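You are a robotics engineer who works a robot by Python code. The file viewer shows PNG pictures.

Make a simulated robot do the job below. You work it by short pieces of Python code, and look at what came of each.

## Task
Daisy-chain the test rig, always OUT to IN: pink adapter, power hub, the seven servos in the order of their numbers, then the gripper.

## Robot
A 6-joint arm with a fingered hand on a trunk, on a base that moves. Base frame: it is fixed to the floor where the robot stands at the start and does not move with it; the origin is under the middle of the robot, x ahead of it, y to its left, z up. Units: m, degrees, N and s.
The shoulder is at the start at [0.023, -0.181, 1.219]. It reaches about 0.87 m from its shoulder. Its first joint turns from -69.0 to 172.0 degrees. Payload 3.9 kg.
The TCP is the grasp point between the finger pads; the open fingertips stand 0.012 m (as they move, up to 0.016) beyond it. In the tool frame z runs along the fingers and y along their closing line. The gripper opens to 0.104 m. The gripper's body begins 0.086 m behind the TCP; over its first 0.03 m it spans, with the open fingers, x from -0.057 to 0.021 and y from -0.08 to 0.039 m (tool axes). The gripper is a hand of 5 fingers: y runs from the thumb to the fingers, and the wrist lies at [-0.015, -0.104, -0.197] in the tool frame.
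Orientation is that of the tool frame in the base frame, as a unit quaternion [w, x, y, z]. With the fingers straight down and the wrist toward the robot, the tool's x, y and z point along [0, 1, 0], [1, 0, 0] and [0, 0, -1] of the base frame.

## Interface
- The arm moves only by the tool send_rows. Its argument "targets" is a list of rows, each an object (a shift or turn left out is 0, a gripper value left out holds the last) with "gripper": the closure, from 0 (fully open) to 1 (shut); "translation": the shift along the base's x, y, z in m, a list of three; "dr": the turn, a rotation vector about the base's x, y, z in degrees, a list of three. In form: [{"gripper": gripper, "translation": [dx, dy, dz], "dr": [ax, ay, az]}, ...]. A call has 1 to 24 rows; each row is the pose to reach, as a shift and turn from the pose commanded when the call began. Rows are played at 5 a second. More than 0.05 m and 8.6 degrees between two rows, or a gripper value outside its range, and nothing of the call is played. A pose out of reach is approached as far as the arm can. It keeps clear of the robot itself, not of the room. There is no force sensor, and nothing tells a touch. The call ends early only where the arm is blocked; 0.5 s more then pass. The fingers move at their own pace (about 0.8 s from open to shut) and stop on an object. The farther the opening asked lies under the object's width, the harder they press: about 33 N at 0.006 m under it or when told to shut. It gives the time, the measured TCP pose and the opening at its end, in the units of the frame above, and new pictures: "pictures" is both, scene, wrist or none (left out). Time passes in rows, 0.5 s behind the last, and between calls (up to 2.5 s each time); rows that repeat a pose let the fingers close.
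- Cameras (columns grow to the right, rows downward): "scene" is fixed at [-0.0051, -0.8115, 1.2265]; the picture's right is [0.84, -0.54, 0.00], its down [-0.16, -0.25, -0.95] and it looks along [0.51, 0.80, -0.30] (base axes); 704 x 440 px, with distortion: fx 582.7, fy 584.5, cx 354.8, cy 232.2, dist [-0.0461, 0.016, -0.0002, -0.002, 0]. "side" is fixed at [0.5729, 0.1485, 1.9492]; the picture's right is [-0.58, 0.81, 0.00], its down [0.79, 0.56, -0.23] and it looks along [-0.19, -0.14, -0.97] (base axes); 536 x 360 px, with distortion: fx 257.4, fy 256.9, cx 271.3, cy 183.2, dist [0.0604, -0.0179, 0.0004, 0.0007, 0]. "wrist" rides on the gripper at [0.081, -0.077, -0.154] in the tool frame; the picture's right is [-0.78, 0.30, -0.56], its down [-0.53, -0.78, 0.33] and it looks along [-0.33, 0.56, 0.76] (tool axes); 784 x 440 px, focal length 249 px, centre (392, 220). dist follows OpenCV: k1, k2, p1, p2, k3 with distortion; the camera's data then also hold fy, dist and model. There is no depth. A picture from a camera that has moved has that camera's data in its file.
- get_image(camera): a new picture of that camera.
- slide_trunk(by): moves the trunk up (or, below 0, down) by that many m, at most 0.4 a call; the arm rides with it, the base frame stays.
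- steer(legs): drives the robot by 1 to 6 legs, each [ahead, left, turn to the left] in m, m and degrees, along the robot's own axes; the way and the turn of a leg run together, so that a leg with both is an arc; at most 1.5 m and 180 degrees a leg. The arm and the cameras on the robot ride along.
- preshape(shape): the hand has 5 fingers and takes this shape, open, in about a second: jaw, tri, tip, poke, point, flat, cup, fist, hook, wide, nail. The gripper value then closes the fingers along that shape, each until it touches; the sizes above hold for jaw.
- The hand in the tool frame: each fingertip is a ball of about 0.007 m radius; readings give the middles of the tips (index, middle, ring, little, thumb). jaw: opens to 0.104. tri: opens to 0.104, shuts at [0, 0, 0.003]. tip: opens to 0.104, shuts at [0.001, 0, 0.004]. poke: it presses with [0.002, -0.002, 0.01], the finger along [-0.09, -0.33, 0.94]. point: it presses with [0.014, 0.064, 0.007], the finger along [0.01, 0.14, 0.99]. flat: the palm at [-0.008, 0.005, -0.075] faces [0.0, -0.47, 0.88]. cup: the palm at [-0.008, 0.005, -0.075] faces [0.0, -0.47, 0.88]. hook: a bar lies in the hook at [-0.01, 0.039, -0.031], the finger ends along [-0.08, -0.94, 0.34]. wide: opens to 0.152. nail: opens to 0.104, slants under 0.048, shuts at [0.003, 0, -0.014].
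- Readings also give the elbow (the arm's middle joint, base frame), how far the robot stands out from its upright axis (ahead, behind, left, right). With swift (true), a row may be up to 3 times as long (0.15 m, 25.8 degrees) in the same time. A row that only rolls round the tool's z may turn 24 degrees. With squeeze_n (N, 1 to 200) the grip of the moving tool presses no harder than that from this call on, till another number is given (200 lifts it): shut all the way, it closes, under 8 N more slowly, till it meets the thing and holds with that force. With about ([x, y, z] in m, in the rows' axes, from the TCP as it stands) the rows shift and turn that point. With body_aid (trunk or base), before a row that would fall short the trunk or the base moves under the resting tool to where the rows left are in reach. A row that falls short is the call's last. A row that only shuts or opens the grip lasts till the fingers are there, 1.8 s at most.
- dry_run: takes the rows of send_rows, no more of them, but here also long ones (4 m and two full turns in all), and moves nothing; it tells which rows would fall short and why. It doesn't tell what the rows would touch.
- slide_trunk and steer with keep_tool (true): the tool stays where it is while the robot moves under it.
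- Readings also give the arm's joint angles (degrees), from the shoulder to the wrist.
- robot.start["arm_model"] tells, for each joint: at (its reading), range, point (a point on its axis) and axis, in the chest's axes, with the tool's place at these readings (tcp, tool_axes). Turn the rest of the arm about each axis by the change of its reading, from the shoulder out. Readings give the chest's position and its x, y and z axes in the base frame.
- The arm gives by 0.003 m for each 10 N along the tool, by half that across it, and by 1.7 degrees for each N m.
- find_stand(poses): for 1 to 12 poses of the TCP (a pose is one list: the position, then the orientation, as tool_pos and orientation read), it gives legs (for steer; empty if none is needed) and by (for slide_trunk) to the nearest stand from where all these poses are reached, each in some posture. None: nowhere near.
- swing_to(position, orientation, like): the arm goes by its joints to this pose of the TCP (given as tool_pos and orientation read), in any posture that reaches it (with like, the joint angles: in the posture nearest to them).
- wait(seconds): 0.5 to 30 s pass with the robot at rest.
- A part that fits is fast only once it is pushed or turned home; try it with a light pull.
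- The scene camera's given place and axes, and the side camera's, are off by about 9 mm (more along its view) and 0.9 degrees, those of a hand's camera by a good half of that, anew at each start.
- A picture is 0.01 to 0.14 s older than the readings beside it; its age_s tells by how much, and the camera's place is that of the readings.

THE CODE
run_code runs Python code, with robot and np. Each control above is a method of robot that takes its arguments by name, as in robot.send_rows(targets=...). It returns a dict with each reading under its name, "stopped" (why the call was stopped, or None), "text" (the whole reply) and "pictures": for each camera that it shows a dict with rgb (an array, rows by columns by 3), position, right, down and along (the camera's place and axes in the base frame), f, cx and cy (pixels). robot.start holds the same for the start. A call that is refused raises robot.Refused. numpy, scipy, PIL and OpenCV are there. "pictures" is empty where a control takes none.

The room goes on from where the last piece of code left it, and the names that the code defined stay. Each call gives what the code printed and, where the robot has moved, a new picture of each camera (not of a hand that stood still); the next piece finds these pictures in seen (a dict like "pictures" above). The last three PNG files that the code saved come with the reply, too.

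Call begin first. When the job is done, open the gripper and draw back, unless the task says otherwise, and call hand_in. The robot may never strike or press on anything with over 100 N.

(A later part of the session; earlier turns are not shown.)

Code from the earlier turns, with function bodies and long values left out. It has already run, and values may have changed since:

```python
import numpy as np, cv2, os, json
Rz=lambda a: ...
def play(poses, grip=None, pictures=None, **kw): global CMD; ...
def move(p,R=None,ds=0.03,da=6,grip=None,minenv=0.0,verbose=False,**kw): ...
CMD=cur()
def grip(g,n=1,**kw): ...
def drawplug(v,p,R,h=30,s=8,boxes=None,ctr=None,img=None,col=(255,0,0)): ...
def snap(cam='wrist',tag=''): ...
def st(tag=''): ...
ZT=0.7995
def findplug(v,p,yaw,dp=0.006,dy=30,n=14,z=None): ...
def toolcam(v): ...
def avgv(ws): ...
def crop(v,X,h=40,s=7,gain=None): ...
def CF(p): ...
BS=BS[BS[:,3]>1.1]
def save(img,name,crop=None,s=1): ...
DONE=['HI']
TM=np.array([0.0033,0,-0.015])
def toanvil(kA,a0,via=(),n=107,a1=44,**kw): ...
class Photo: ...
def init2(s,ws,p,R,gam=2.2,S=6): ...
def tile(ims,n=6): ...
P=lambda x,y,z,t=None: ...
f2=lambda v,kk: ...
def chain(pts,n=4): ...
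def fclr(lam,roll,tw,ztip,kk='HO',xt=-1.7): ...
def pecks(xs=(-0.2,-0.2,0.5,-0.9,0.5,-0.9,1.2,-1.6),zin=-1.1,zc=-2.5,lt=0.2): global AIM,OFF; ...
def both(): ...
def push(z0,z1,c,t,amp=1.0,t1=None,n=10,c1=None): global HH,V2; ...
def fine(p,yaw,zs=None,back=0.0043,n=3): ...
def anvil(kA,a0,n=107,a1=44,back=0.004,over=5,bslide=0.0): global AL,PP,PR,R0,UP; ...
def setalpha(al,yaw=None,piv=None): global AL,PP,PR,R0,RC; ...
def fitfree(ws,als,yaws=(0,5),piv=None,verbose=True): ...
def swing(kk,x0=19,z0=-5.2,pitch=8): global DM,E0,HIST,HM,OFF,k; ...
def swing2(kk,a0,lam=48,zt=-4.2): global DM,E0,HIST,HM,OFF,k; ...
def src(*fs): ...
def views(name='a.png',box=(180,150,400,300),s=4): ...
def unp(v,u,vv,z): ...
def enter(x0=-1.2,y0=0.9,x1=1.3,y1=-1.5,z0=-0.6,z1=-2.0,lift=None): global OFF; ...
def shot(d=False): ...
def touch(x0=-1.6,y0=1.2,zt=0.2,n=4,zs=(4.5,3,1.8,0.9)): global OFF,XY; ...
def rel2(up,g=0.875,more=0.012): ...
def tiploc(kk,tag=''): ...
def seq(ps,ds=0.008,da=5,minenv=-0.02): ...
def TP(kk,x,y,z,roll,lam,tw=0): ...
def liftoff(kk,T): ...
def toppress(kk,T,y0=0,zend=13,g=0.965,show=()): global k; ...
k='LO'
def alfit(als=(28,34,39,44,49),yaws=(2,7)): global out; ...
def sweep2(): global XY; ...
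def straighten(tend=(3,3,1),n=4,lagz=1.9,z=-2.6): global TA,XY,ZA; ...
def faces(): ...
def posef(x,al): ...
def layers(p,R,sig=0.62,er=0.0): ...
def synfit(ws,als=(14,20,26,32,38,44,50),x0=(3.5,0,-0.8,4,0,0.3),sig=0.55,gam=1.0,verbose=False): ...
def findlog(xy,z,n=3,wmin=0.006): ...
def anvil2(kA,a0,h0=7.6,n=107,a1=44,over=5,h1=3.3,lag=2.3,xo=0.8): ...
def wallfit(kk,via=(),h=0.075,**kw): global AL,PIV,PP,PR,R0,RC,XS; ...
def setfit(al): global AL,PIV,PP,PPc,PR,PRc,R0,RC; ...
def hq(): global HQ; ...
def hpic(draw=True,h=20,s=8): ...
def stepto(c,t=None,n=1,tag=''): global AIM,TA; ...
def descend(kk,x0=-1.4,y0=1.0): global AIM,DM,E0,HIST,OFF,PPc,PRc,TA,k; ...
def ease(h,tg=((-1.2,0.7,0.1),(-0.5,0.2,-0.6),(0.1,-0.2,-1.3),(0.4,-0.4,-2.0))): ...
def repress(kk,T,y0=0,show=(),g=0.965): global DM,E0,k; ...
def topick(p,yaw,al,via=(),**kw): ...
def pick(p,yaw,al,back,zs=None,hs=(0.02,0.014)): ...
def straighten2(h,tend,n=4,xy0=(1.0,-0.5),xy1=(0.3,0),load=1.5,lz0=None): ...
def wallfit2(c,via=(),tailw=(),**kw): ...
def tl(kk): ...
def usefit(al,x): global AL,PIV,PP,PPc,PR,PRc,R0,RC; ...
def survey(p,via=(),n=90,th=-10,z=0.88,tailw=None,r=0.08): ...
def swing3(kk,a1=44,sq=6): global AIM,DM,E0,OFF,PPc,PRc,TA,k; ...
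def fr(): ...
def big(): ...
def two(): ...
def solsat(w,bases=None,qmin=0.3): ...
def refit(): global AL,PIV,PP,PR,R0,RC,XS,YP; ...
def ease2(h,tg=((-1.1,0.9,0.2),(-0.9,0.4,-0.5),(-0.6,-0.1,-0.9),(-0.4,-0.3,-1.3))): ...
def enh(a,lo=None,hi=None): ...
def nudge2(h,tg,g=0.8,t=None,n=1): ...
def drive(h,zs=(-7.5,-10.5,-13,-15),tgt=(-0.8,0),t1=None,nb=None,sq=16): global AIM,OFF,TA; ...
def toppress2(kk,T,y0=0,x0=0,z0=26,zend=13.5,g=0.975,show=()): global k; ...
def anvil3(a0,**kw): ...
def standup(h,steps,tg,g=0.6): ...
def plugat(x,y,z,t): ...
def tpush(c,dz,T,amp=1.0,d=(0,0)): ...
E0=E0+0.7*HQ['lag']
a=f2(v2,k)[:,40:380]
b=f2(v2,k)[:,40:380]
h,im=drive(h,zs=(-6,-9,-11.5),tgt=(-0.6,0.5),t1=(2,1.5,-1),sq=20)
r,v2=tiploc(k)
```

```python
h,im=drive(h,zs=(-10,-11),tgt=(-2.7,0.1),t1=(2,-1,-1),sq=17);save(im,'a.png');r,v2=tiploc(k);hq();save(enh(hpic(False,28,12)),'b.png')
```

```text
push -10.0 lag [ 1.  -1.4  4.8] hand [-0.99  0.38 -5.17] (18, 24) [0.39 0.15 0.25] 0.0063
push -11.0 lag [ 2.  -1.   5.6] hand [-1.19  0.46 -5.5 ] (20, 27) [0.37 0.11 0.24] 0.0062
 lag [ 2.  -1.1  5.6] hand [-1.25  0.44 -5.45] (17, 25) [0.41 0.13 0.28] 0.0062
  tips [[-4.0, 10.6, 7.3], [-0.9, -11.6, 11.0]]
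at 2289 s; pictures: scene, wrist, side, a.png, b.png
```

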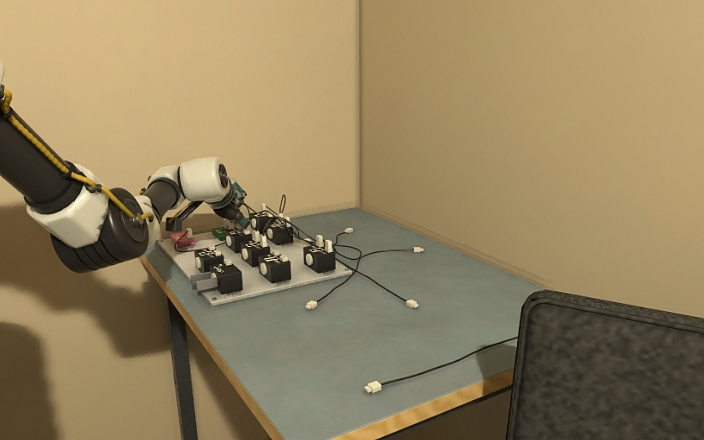

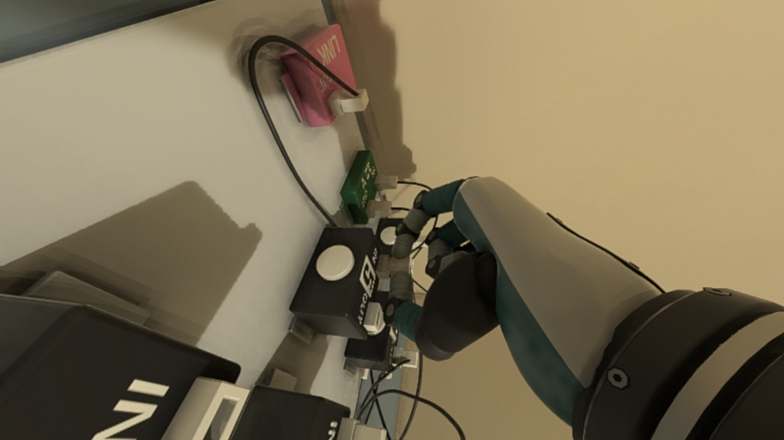

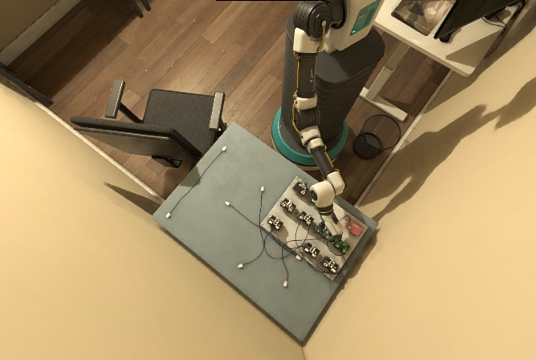

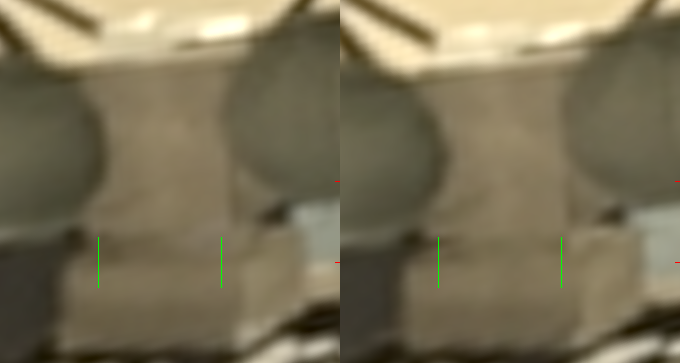

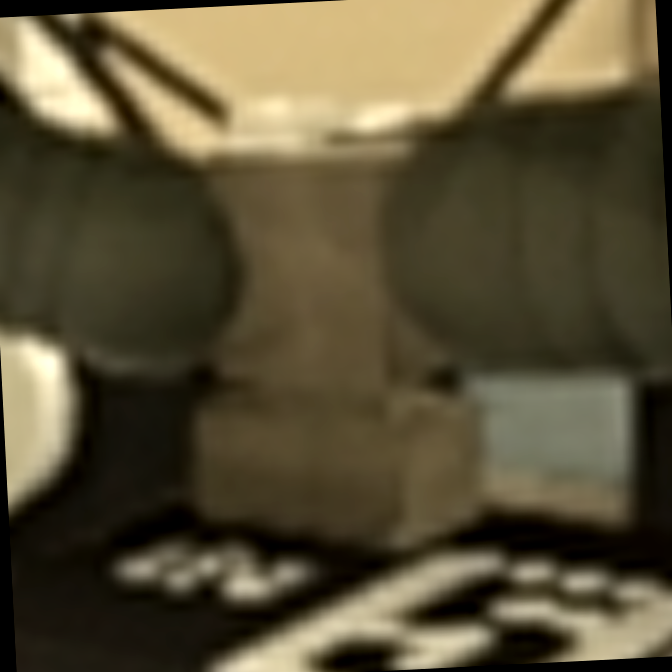

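```python
h=stepto(np.r_[AIM[:2]+[1.2,-0.5],-6],n=2);grip(1.0,2,squeeze_n=4)
rel2(0.0,g=0.87,more=0.016);h=hq();a=f2(HQ['v'],k)
T=(2,38,0);seq([TP(k,-1.0,0.3,24,*T)],ds=0.004,da=3);hq();print(HQ['lag'],HQ['info']);E0=E0+0.7*HQ['lag'];b=f2(HQ['v'],k);save(np.hstack([a,b]),'a.png');save(enh(hpic(False,40,9)),'b.png')
```

```text
aim [-2.   0.9 -6. ] hand [-1.55  0.29 -5.16] lag [ 0.5 -0.7  0.8] 19 0.0059
[-0.7219 -1.2233 -0.1565] (37, 50, array([0.15, 0.09, 0.19, 0.07, 0.07, 0.08]))
at 2295 s; pictures: scene, wrist, side, a.png, b.png
```

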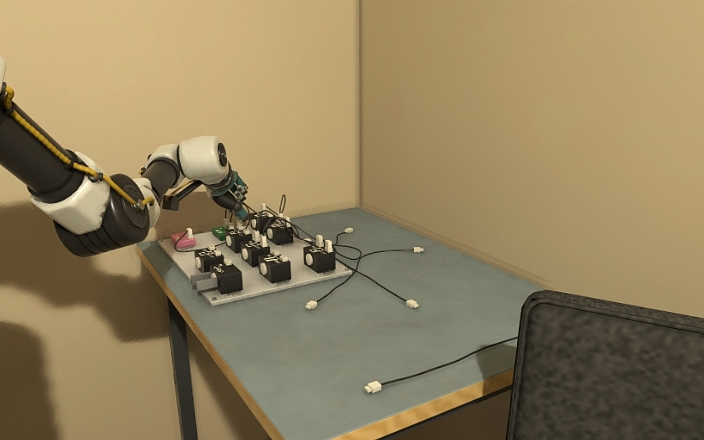

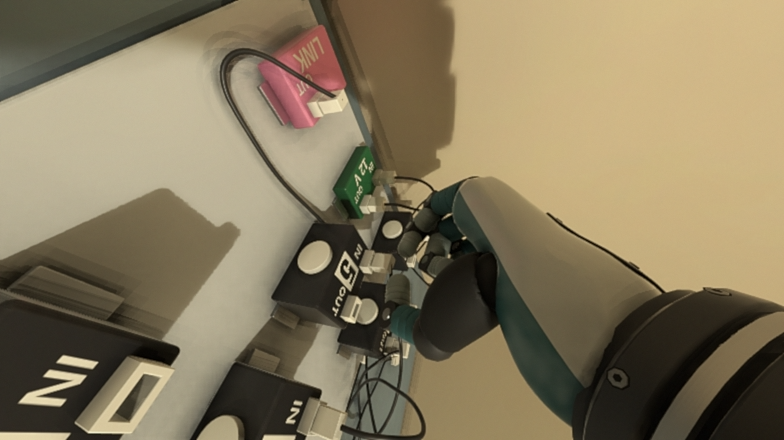

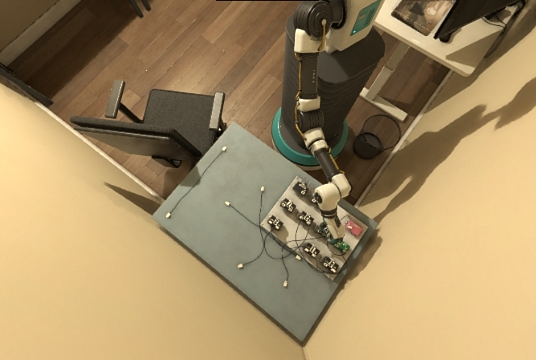

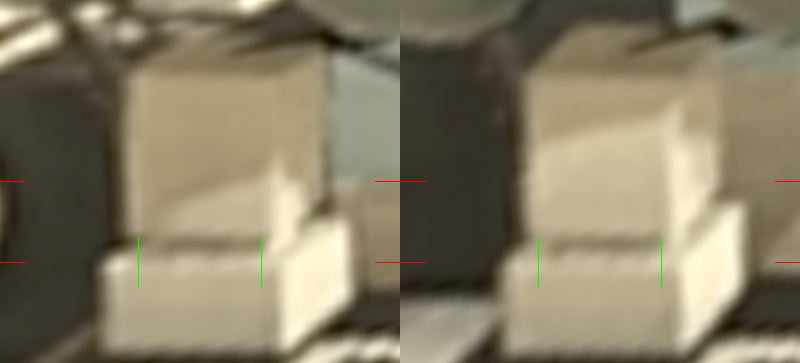

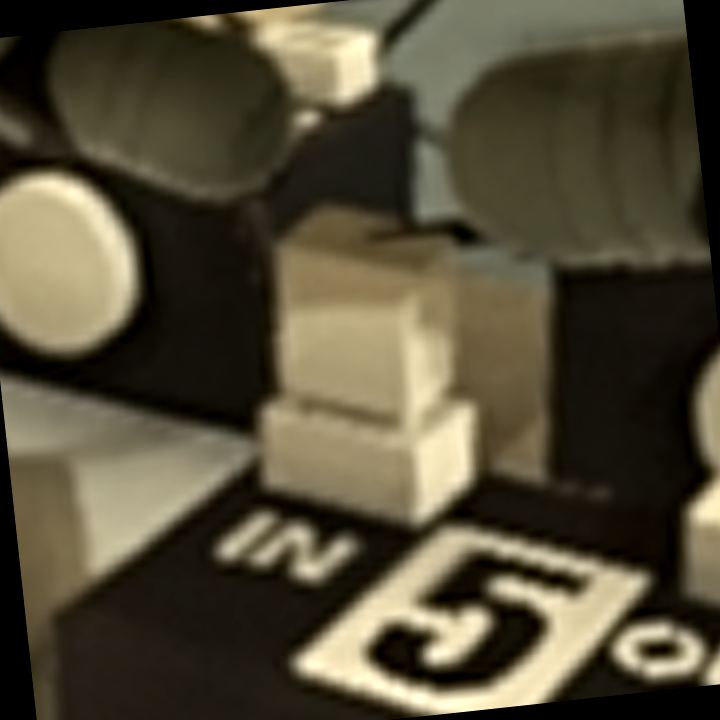

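```python
grip(0.985,3,squeeze_n=20);ims=[];c=np.array([-1.6,0.6,23.5]);play([TP(k,*c,*T)]*2);r,v2=tiploc(k);ims.append(f2(v2,k))
c[:2]+=0.8*(np.array([-0.3,0.2])-r.mean(0)[:2])
c[2]=21.5;play([TP(k,*c,*T)]*2)
c,a=tpush(c,-3,T,amp=0.6);ims.append(a);save(np.hstack(ims),'a.png')
```

```text
lag [ 0.4 -0.4  0.6] hand [-1.41 -1.61  8.31] (34, 47) [0.15 0.09 0.18] 0.0
  tips [[-2.0, 3.1, 22.2], [0.2, -7.1, 23.8]]
 lag [0.5 0.7 4.5] hand [-0.76  1.2   7.16] (32, 44) [0.2  0.1  0.22] 0.0
  tips [[-1.4, 5.8, 21.1], [0.8, -4.4, 22.7]]
at 2301 s; pictures: scene, wrist, side, a.png
```

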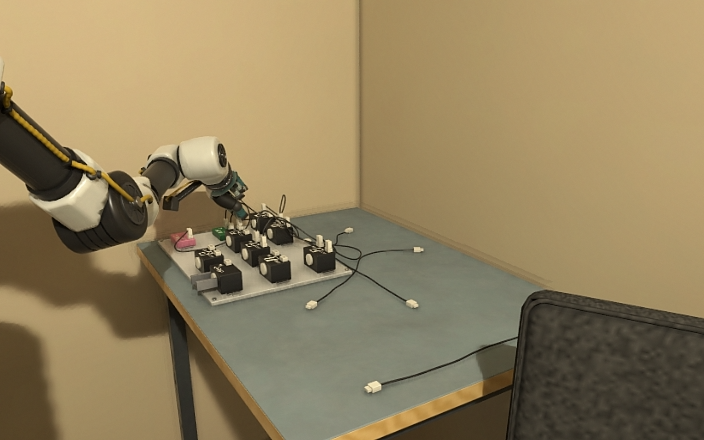

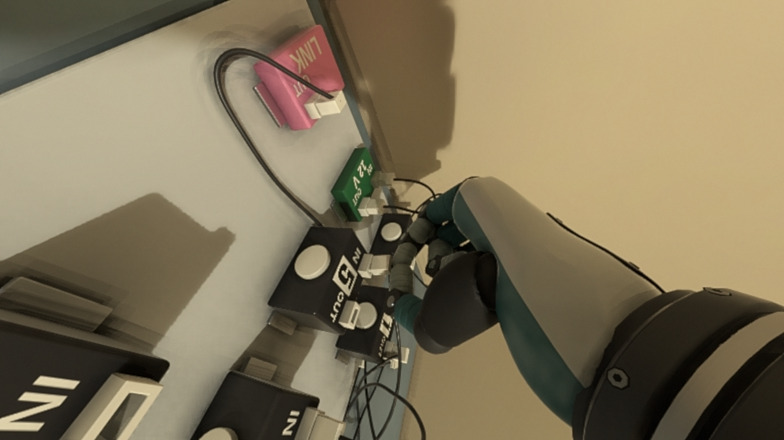

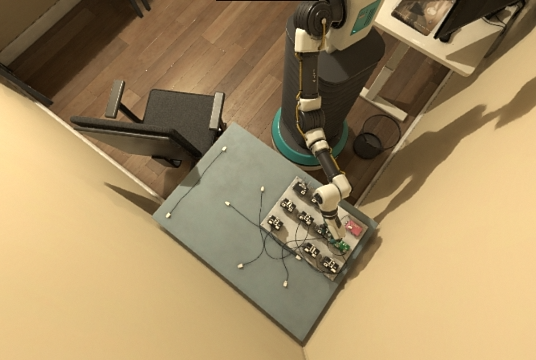

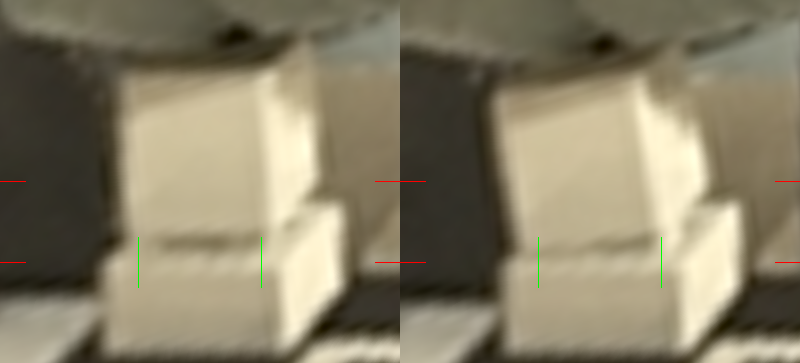

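```python
ims=[]
c,a=tpush(c,-0.7,T,amp=0.5,d=(0.3,-2.2));ims.append(a)
c,a=tpush(c,-2.0,T,amp=0.8);ims.append(a);save(np.hstack(ims),'a.png')
```

```text
lag [0.4 0.6 4.3] hand [-0.62 -1.12  6.18] (32, 45) [0.2  0.1  0.22] 0.0
  tips [[-1.4, 3.4, 20.2], [0.9, -6.7, 21.7]]
 lag [0.2 0.3 6.1] hand [-0.76 -1.38  6.04] (35, 47) [0.2 0.1 0.2] 0.0
  tips [[-1.4, 3.3, 19.9], [-0.1, -7.2, 23.3]]
at 2306 s; pictures: scene, wrist, side, a.png
```

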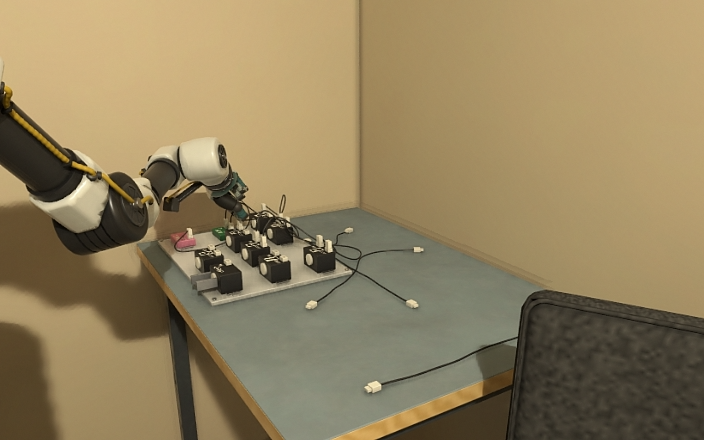

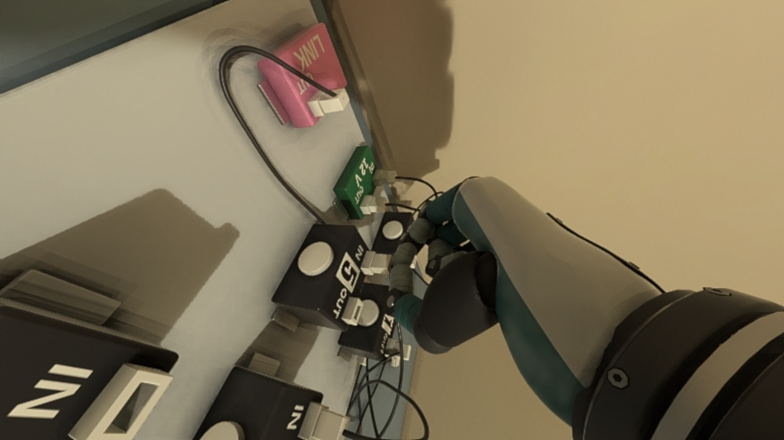

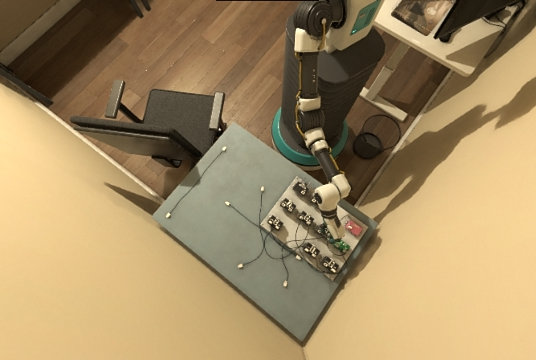

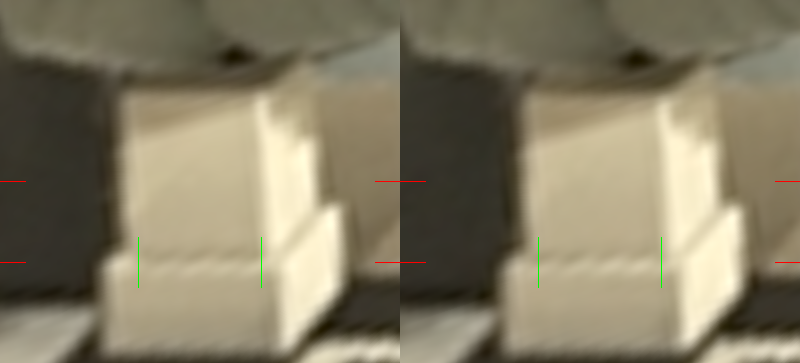

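```python
play([TP(k,c[0],c[1],z,*T) for z in (19,22,25)]);grip(0.9,2);play([TP(k,c[0]-s,c[1],z,*T) for s,z in ((2,28),(8,31),(16,34))]);hq();a=f2(HQ['v'],k);print(DONE)
move(CMD[0]+[0.0,0,0.06],ds=0.012)
s_=CF(robot.get_image(camera='scene')['pictures']['scene']);p=unp(s_,349,231,ZT+0.004);print(p)
v,im=survey(p,via=[[0.47,0.28,1.0,165,20],[0.61,0.25,0.99,110,0]],n=70,th=-12,z=0.875,tailw=[[p[0],p[1],0.81,50,-10]],r=0.06)
p,yaw,s_=findplug(v,p,20,0.005,30);print(np.round(p,4),yaw,s_);save(a,'a.png');save(np.hstack([im,cv2.resize(drawplug(v,p,Rz(yaw),h=26,s=7),im.shape[:2])]),'b.png')
```

```text
['HI', 'LO', '1I', 'HO', '1O', '2I', '3I', '2O', '3O', '4I', '5I']
[0.6802 0.2885 0.8035]
base [-0.25 -0.1  67.7   1.25] poses 0 1 u 1.3 [ 38.  20.  73.   6. -60. -39.] [ 41.  23.  71.  11. -65. -35.]
base [-0.13 -0.01 62.67  1.25] poses 1 10 u 1.3 [ 21.  16. 106.   4. -80. -30.] [ 43.  31.  63.   3. -77.  37.]
base [-0.04  0.14 54.34  1.25] poses 10 17 u 1.0 [ 15.  40. 105.  17. -90.  48.] [ 34.  17.  52. -23. -75.  94.]
planned in 9 s
hop to [-0.14  -0.006 62.5    1.25 ] want [-0.133 -0.008 62.674  1.251] u 0.94 tool moved [-0.5 -1.5 -2.6] q [ 21.  16. 108.   5. -81. -30.]
hop to [-0.031  0.142 54.2    1.25 ] want [-0.039  0.137 54.337  1.25 ] u 0.94 tool moved [0.2 1.  0.5] q [ 15.  40. 107.  16. -91.  49.]
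[0.6841 0.2914 0.8033] 18.768190411032013 37.76023428434485
at 2328 s; pictures: scene, wrist, side, a.png, b.png
```

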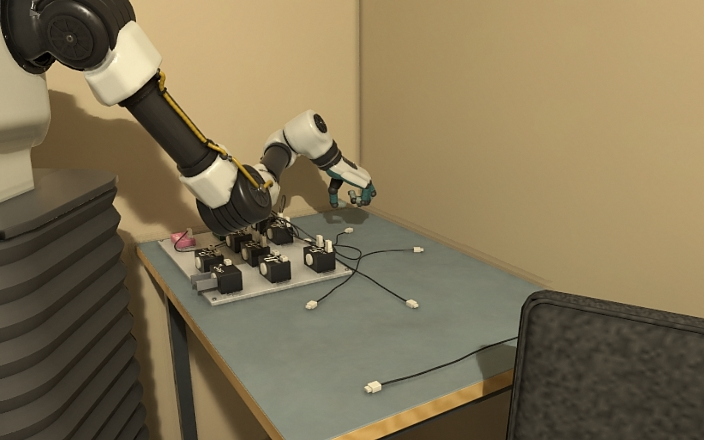

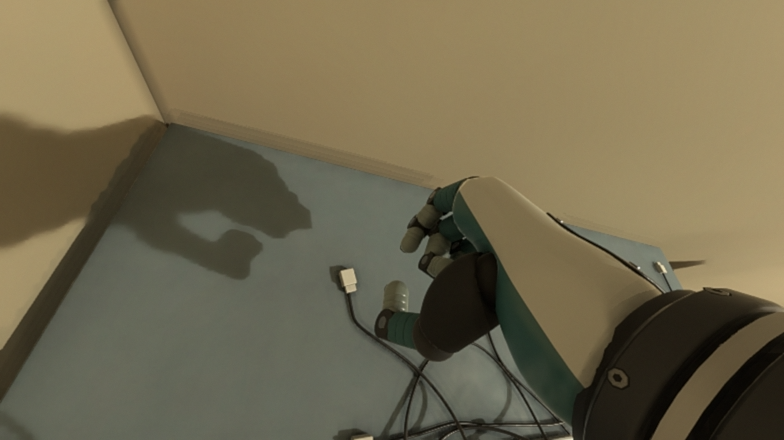

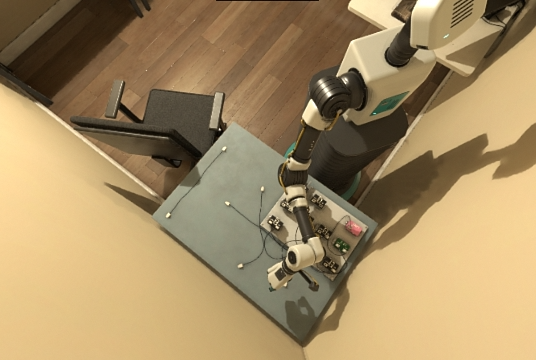

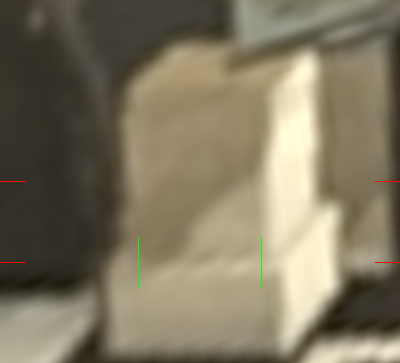

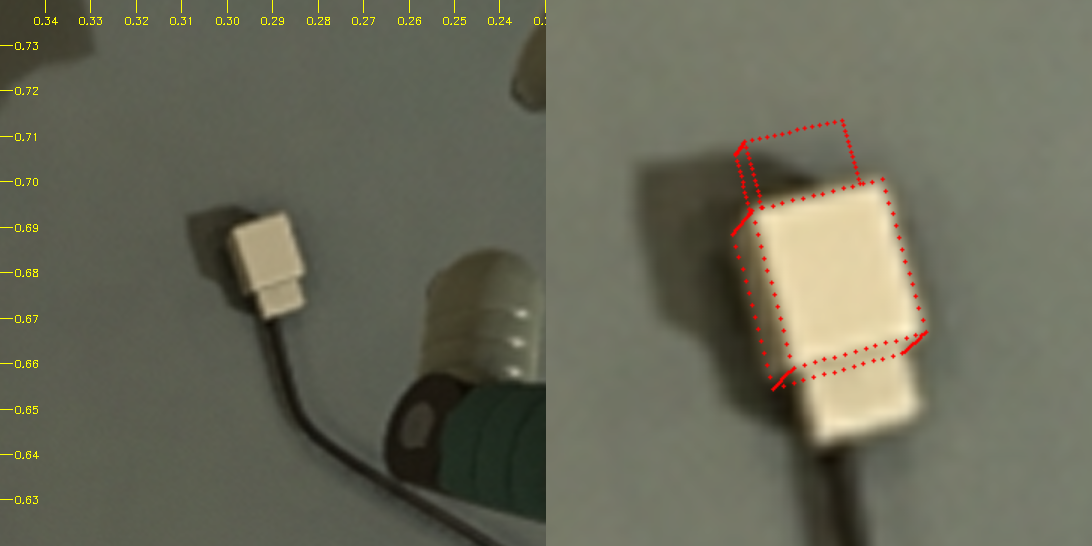

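```python
p,yaw,s_=findplug(v,p,199,0.003,10);print(np.round(p,4),yaw,s_)
def cnt(w,qmin=0.6): 
    o=[x for x in solsat(w,BS[::3],qmin) if x[2][4]<0 and abs(x[2][3])<110];return '%d/%d'%(sum(x[2][5]<0 for x in o),sum(x[2][5]>0 for x in o))
for c_ in ((0.684,0.291),(0.64,0.30)):
  for th_ in (-15,-5,10):
    print(c_,th_,[(n_,cnt([*c_,0.806,n_,th_])) for n_ in (-30,-10,19,130,160,180,199)])
```

```text
[0.6844 0.2915 0.8033] 198.0457852741189 58.30870285121816
(0.684, 0.291) -15 [(-30, '0/0'), (-10, '0/0'), (19, '0/0'), (130, '6/13'), (160, '5/0'), (180, '0/0'), (199, '0/0')]
(0.684, 0.291) -5 [(-30, '0/0'), (-10, '0/0'), (19, '0/0'), (130, '4/25'), (160, '12/0'), (180, '2/0'), (199, '0/0')]
(0.684, 0.291) 10 [(-30, '0/0'), (-10, '0/0'), (19, '0/0'), (130, '1/33'), (160, '19/5'), (180, '17/0'), (199, '5/0')]
(0.64, 0.3) -15 [(-30, '0/0'), (-10, '0/0'), (19, '0/0'), (130, '3/22'), (160, '14/0'), (180, '5/0'), (199, '0/0')]
(0.64, 0.3) -5 [(-30, '0/0'), (-10, '0/0'), (19, '0/0'), (130, '2/33'), (160, '20/2'), (180, '12/0'), (199, '4/0')]
(0.64, 0.3) 10 [(-30, '0/0'), (-10, '0/0'), (19, '0/0'), (130, '0/29'), (160, '22/8'), (180, '26/0'), (199, '15/0')]
at 2328 s; pictures: none, as the robot has not moved
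```

```python
for al_ in (0,-6,-10):
    print(al_,cnt([p[0],p[1],0.806,198,-al_],0.5))
AL0=-8
p,yaw,s_,a=topick(p,198,AL0,via=[[0.66,0.27,0.93,110,-5],[0.66,0.28,0.92,165,8]]);save(a,'a.png')
```

```text
0 0/0
-6 5/0
-10 8/0
base [-0.03  0.14 54.2   1.25] poses 0 13 u 1.3 [ 21.  27.  82.  -6. -79.  74.] [ 30.  42.  70.  61. -73. -55.]
base [-0.    0.13 63.14  1.25] poses 13 18 u 0.9 [  2.  63.  87.  78. -54. -39.] [ 18.  53.  68.  81. -70. -69.]
planned in 6 s
hop to [-0.002  0.133 63.3    1.251] want [-0.002  0.134 63.144  1.25 ] u 0.94 tool moved [-0.3  0.7 -0.1] q [  2.  63.  88.  78. -54. -38.]
[0.6842 0.2942 0.8033] 198.2 58
at 2338 s; pictures: scene, wrist, side, a.png
```

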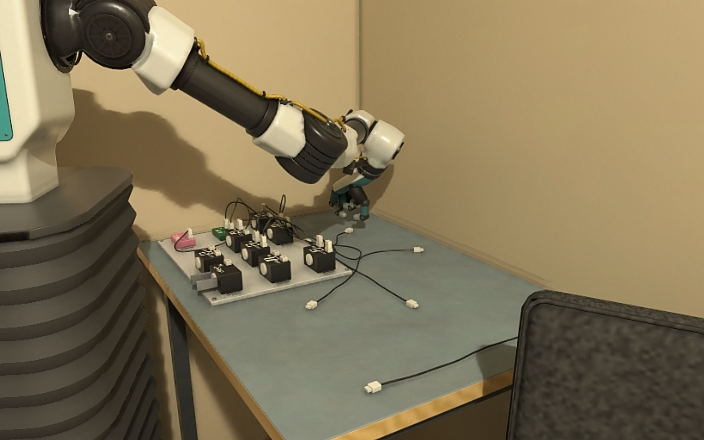

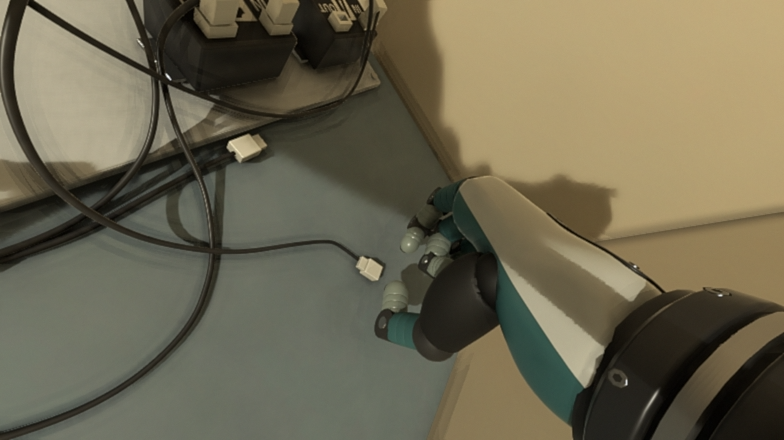

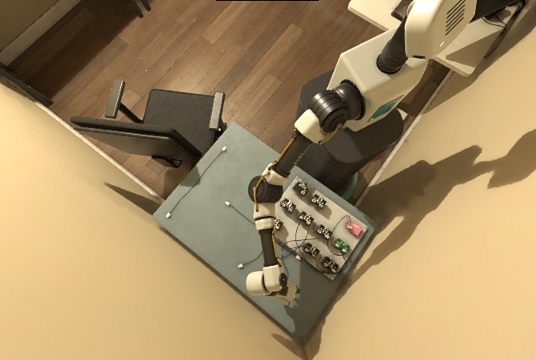

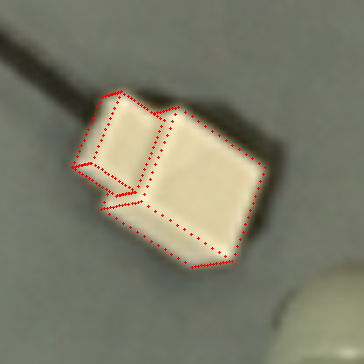

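```python
p,yaw,im=pick(p,yaw,AL0,back=0.0026);save(im,'a.png')
```

```text
plug [0.6841 0.2929 0.8033] 198.3 spread [0.1  0.05 0.  ] scores [61, 55] bias [ 1.   0.4 -0.4]
down dp [0.7 0.9 0.2] w 0.0235 [0.0021, 0.0188, -0.0138] [0.0015, -0.0201, -0.0144]
tip mid rel plug [-2.4 -0.8  5. ] 198.5 56
shut dp [-0.3  0.5  2.2] w 0.0086 [0.0029, 0.0097, -0.0137] [0.0028, -0.0111, -0.0161]
up dp [ 0.9  0.3 -0.4] w 0.0085 [0.0029, 0.0097, -0.0137] [0.0028, -0.0111, -0.0161]
at 2344 s; pictures: scene, wrist, side, a.png
```

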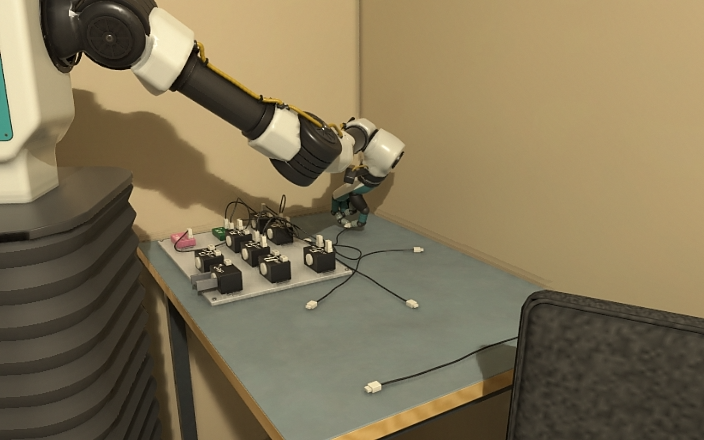

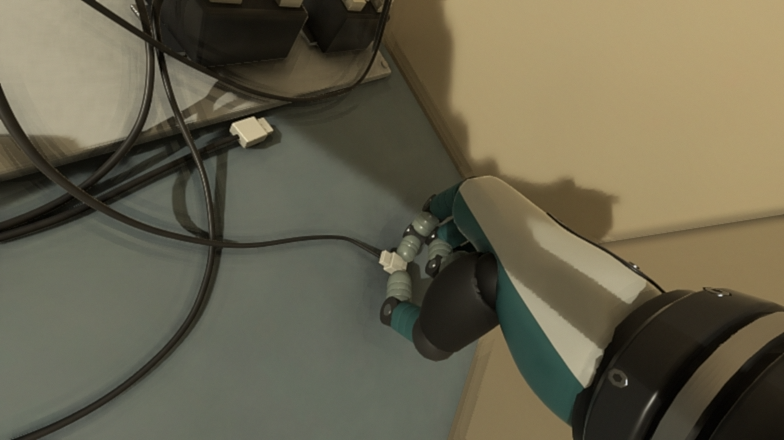

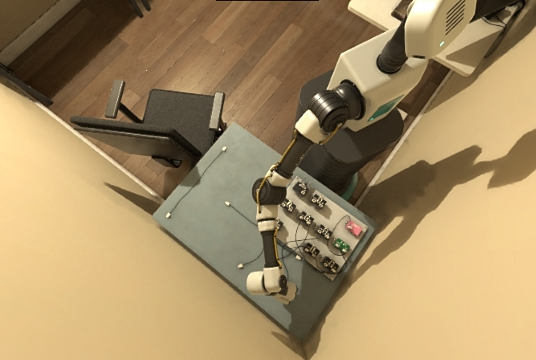

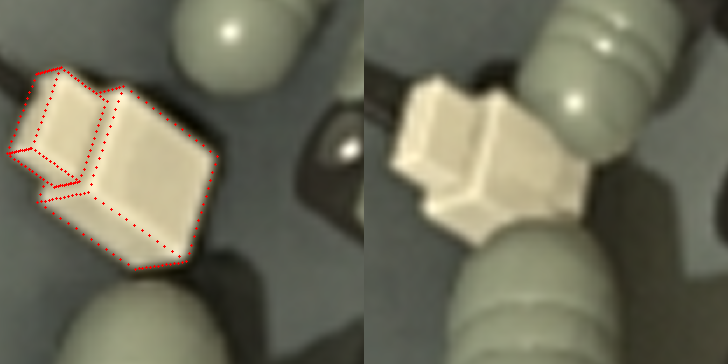

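```python
toanvil('7O',AL0,via=[[0.675,0.285,0.89,190,8],[0.61,0.20,0.95,150,8],[0.50,0.10,0.94,100,8]],n=89,hopz=0.86);st('at anvil')
w=snap();save(cv2.resize(w['rgb'][140:400,270:530].astype(np.uint8),None,fx=3.5,fy=3.5,interpolation=cv2.INTER_CUBIC),'a.png')
a=robot.get_image(camera='scene')['pictures']['scene']['rgb'];save(cv2.resize(a[190:300,220:380],None,fx=7,fy=7,interpolation=cv2.INTER_CUBIC),'b.png')
```

```text
base [-0.    0.13 63.3   1.25] poses 0 3 u 0.81 [ 22.  49.  60.  78. -70. -75.] [  7.  63.  82.  85. -61. -52.]
base [-0.02  0.08 60.57  1.33] poses 3 7 u 0.99 [ 33.  38.  52.  62. -68. -70.] [-15.  60. 106.  38. -50.  20.]
base [-0.12 -0.05 59.87  1.33] poses 7 23 u 1.01 [ 35.  31.  61.  28. -62. -18.] [-24.  29. 103. -14. -31. 110.]
planned in 9 s
hop to [-0.02   0.079 60.3    1.329] want [-0.016  0.079 60.569  1.33 ] u 0.94 tool moved [-0.8  0.7 -1. ] q [ 32.  37.  54.  61. -68. -69.]
hop to [-0.116 -0.042 60.     1.328] want [-0.118 -0.045 59.865  1.33 ] u 0.94 tool moved [ 3.4  3.8 -0.5] q [ 34.  31.  64.  27. -63. -16.]
at anvil dp [-0.   0.5  1. ] w 0.0072 [0.0029, 0.0097, -0.0137] [0.0021, -0.0134, -0.0153]
at 2359 s; pictures: scene, wrist, side, a.png, b.png
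```

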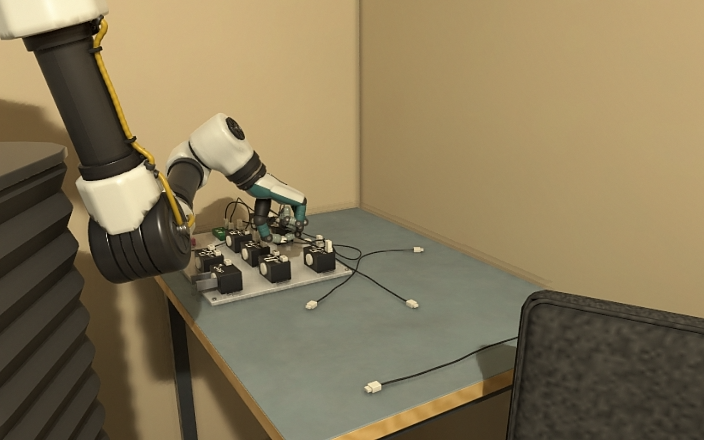

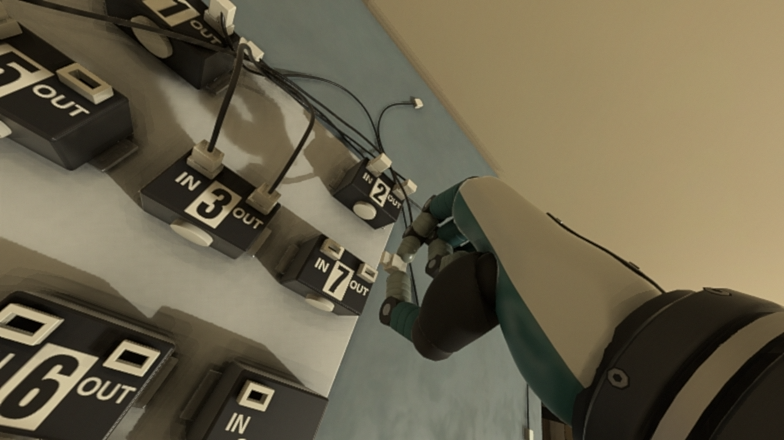

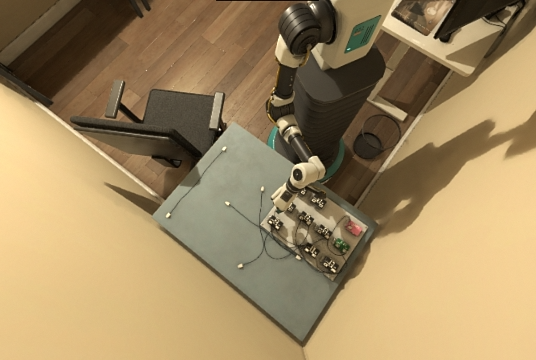

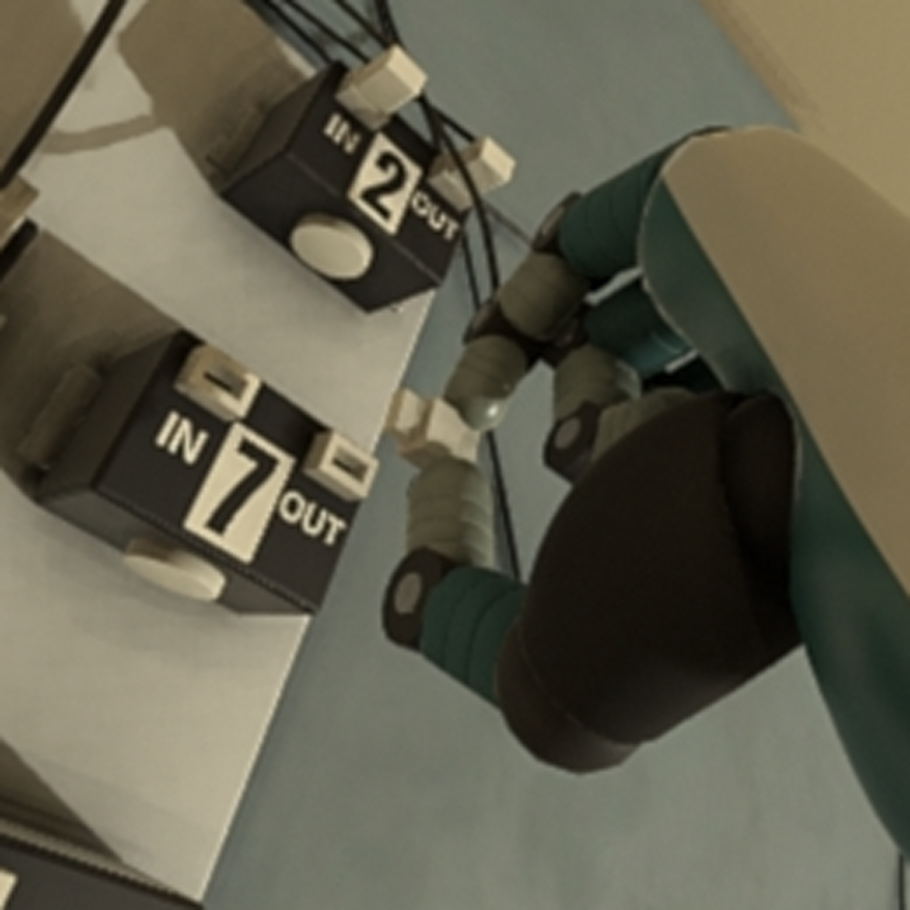

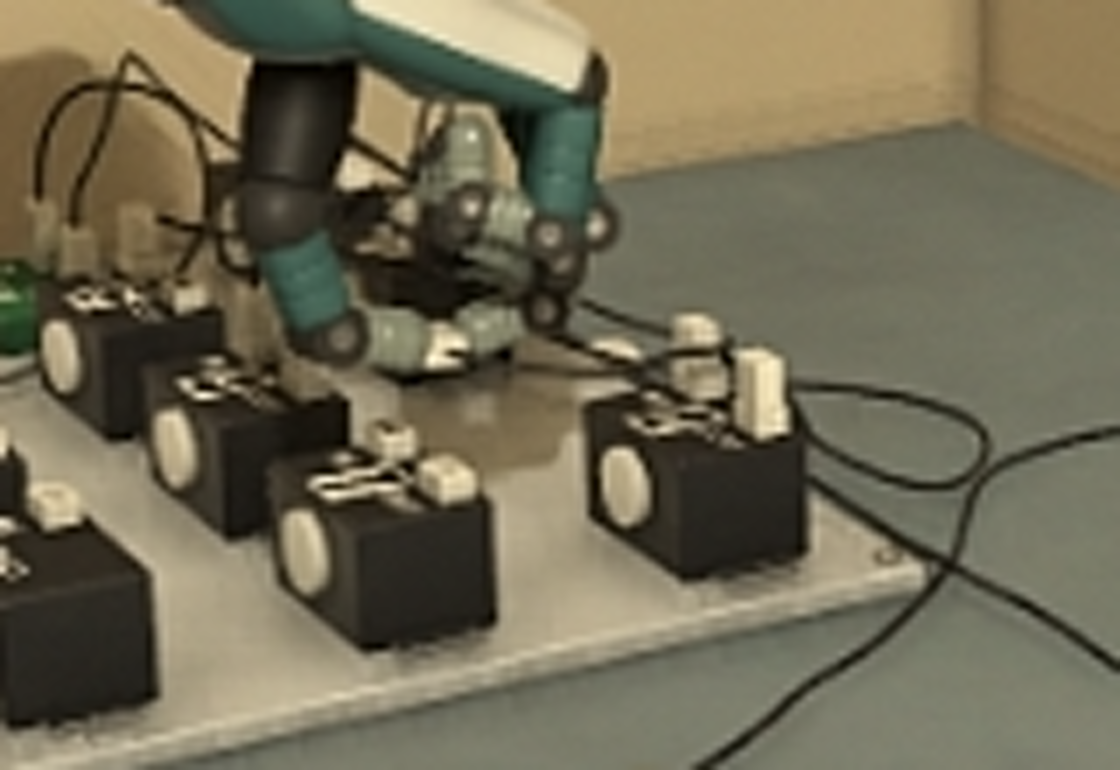

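```python
toanvil('7O',AL0,via=[[0.44,0.11,0.93,89,8],[0.44,0.13,0.985,89,8],[0.39,0.15,0.985,89,8],[0.39,0.14,0.92,89,8]],n=89,hopz=0.86);st('at anvil')
a=robot.get_image(camera='scene')['pictures']['scene']['rgb'];save(cv2.resize(a[190:300,220:380],None,fx=7,fy=7,interpolation=cv2.INTER_CUBIC),'b.png')
```

```text
base [-0.12 -0.04 60.    1.33] poses 0 0 u 1.1 [  2.  12. 100. -23. -89.  57.] [  2.  12. 100. -23. -89.  57.]
base [-0.16 -0.27 76.34  1.33] poses 0 18 u 1.09 [ 28.  16.  61. -23. -83.  69.] [ -1.  26.  81. -16. -38. 113.]
planned in 8 s
hop to [-0.153 -0.273 76.6    1.329] want [-0.159 -0.268 76.339  1.33 ] u 0.94 tool moved [-1.5 -0.2  2. ] q [ 27.  16.  63. -23. -85.  69.]
at anvil dp [ 0.9 -0.6 -0.2] w 0.0072 [0.0029, 0.0097, -0.0137] [0.0021, -0.0134, -0.0153]
at 2368 s; pictures: scene, wrist, side, b.png
```

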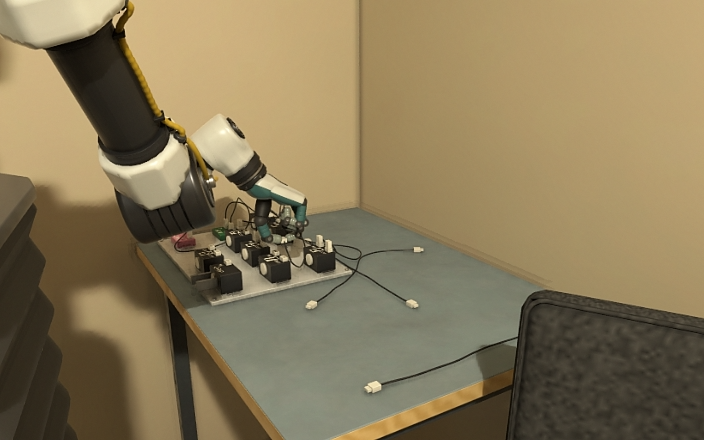

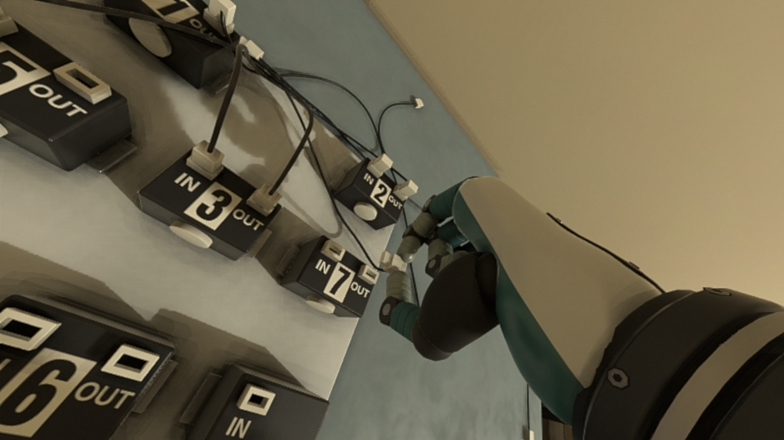

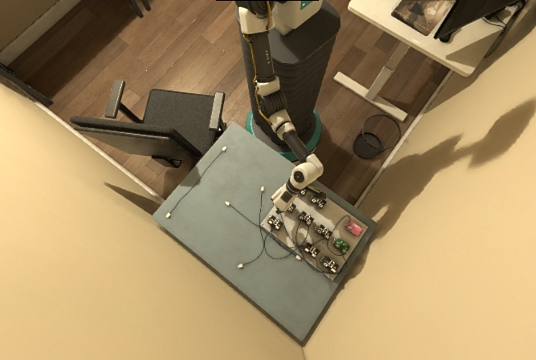

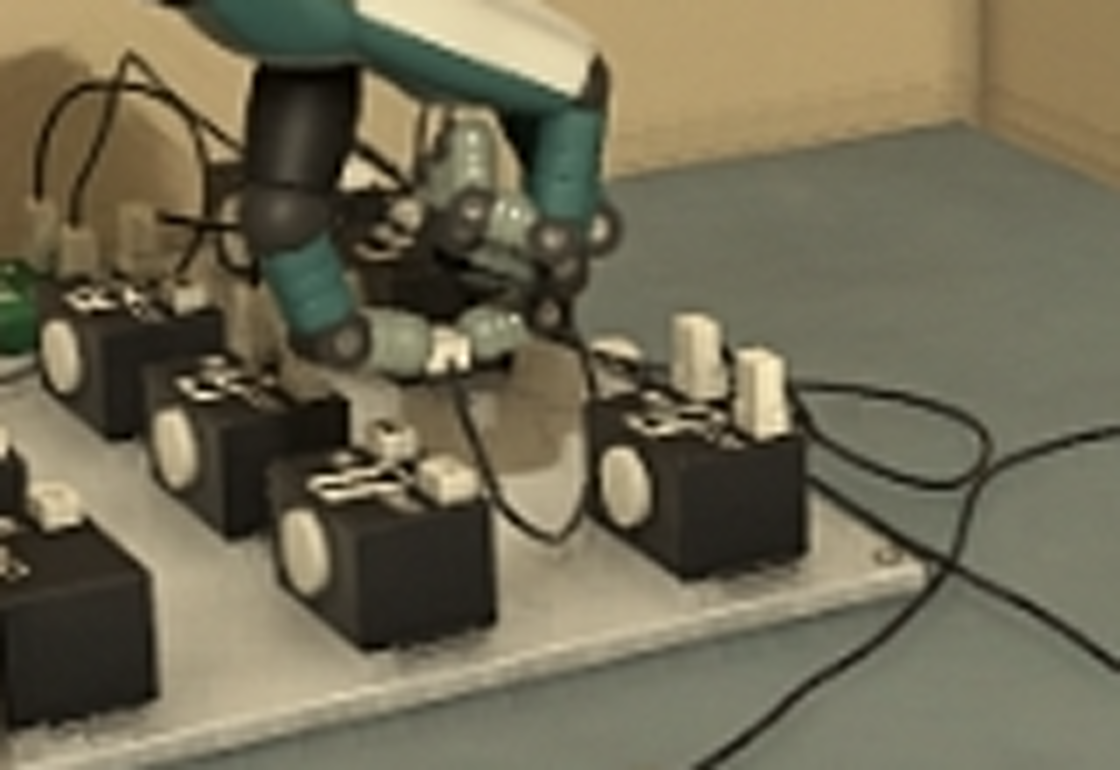

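```python
a=anvil3(AL0,a1=22,xo=0.8,h1=5.6,over=3)
b=anvil3(18,a1=44,xo=0.8,h0=6.8,h1=4.6,over=3);save(np.vstack([a,b]),'a.png')
```

```text
loc e [ 0.6 -0.9 -1. ] d [ 0.1 -1.4  0.9 -0.1 -0.2 -0. ] (73, 98, array([0.1 , 0.07, 0.2 , 0.09, 0.16, 0.03]))
loc e [ 1.2 -0.1 -0.2] d [ 0.6 -0.6  0.4 -0.  -0.2  0. ] (68, 92, array([0.08, 0.07, 0.16, 0.07, 0.14, 0.04]))
loc e [ 1.3 -0.1  0. ] d [ 0.4 -0.1 -1.4 -0.  -0.   0. ] (82, 107, array([0.08, 0.07, 0.26, 0.08, 0.08, 0.03]))
tip mid over rim [ 0.4 -0.4  5.7] lag 0.6 0.0089
loc e [1.7 0.1 0.3] d [ 0.1 -0.2 -0.8  0.1  0.   0.1] (97, 121, array([0.08, 0.09, 0.32, 0.09, 0.08, 0.03]))
tip mid over rim [ 0.8 -0.3  5.5] lag 0.9 0.0071
lifted dp [ 0.8 -0.5 -0.4] w 0.0042 [0.0034, 0.008, -0.0139] [0.0018, -0.0104, -0.0164]
Traceback (most recent call last):
  File "code414", line 2, in <module>
    b=anvil3(18,a1=44,xo=0.8,h0=6.8,h1=4.6,over=3);save(np.vstack([a,b]),'a.png')
  File "code359", line 3, in anvil3
    try: return anvil2('A',a0,**{**dict(h0=7.4,n=89,h1=3.9,lag=1.6,over=3,xo=1.5),**kw})
                ~~~~~~^^^^^^^^^^^^^^^^^^^^^^^^^^^^^^^^^^^^^^^^^^^^^^^^^^^^^^^^^^^^^^^^^^
  File "code255", line 5, in anvil2
    if ST['grip_width']<0.0045: raise RuntimeError('grip is poor')
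                                ^^^^^^^^^^^^^^^^^^^^^^^^^^^^^^^^^^
RuntimeError: grip is poor
at 2378 s; pictures: scene, wrist, side
```

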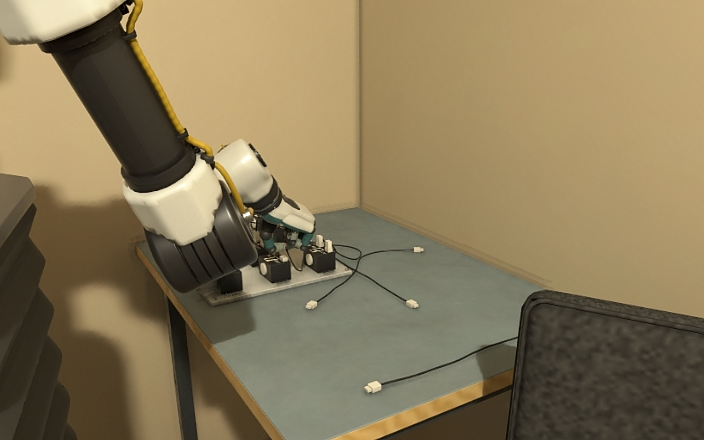

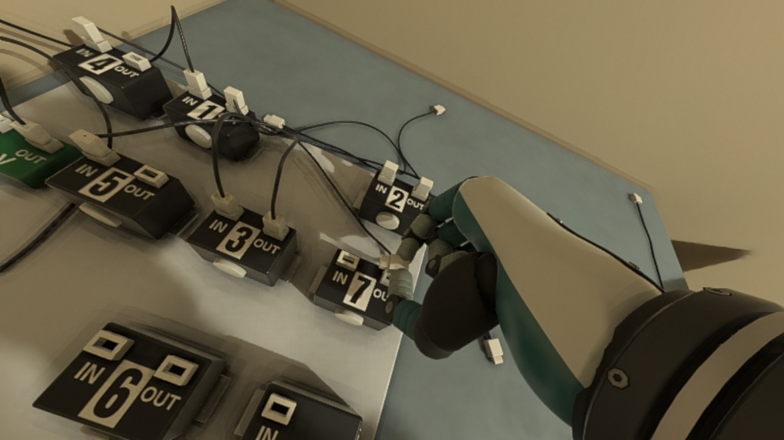

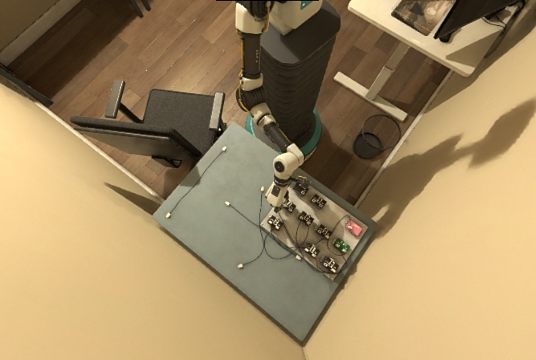

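```python
st('now');tv=toolcam(avgv([snap() for i in range(4)]));b=enh(crop(tv,TM,26,12)[0])
save(a,'a.png');save(b,'b.png')
a_=avgv([robot.get_image(camera='scene')['pictures']['scene'] for i in range(3)])['rgb'].astype(np.uint8);save(cv2.resize(a_[225:285,245:325],None,fx=12,fy=12,interpolation=cv2.INTER_CUBIC),'c.png')
```

```text
now dp [ 2.  -0.2 -0.4] w 0.0042 [0.0034, 0.008, -0.0139] [0.0018, -0.0104, -0.0164]
at 2378 s; pictures: a.png, b.png, c.png
```

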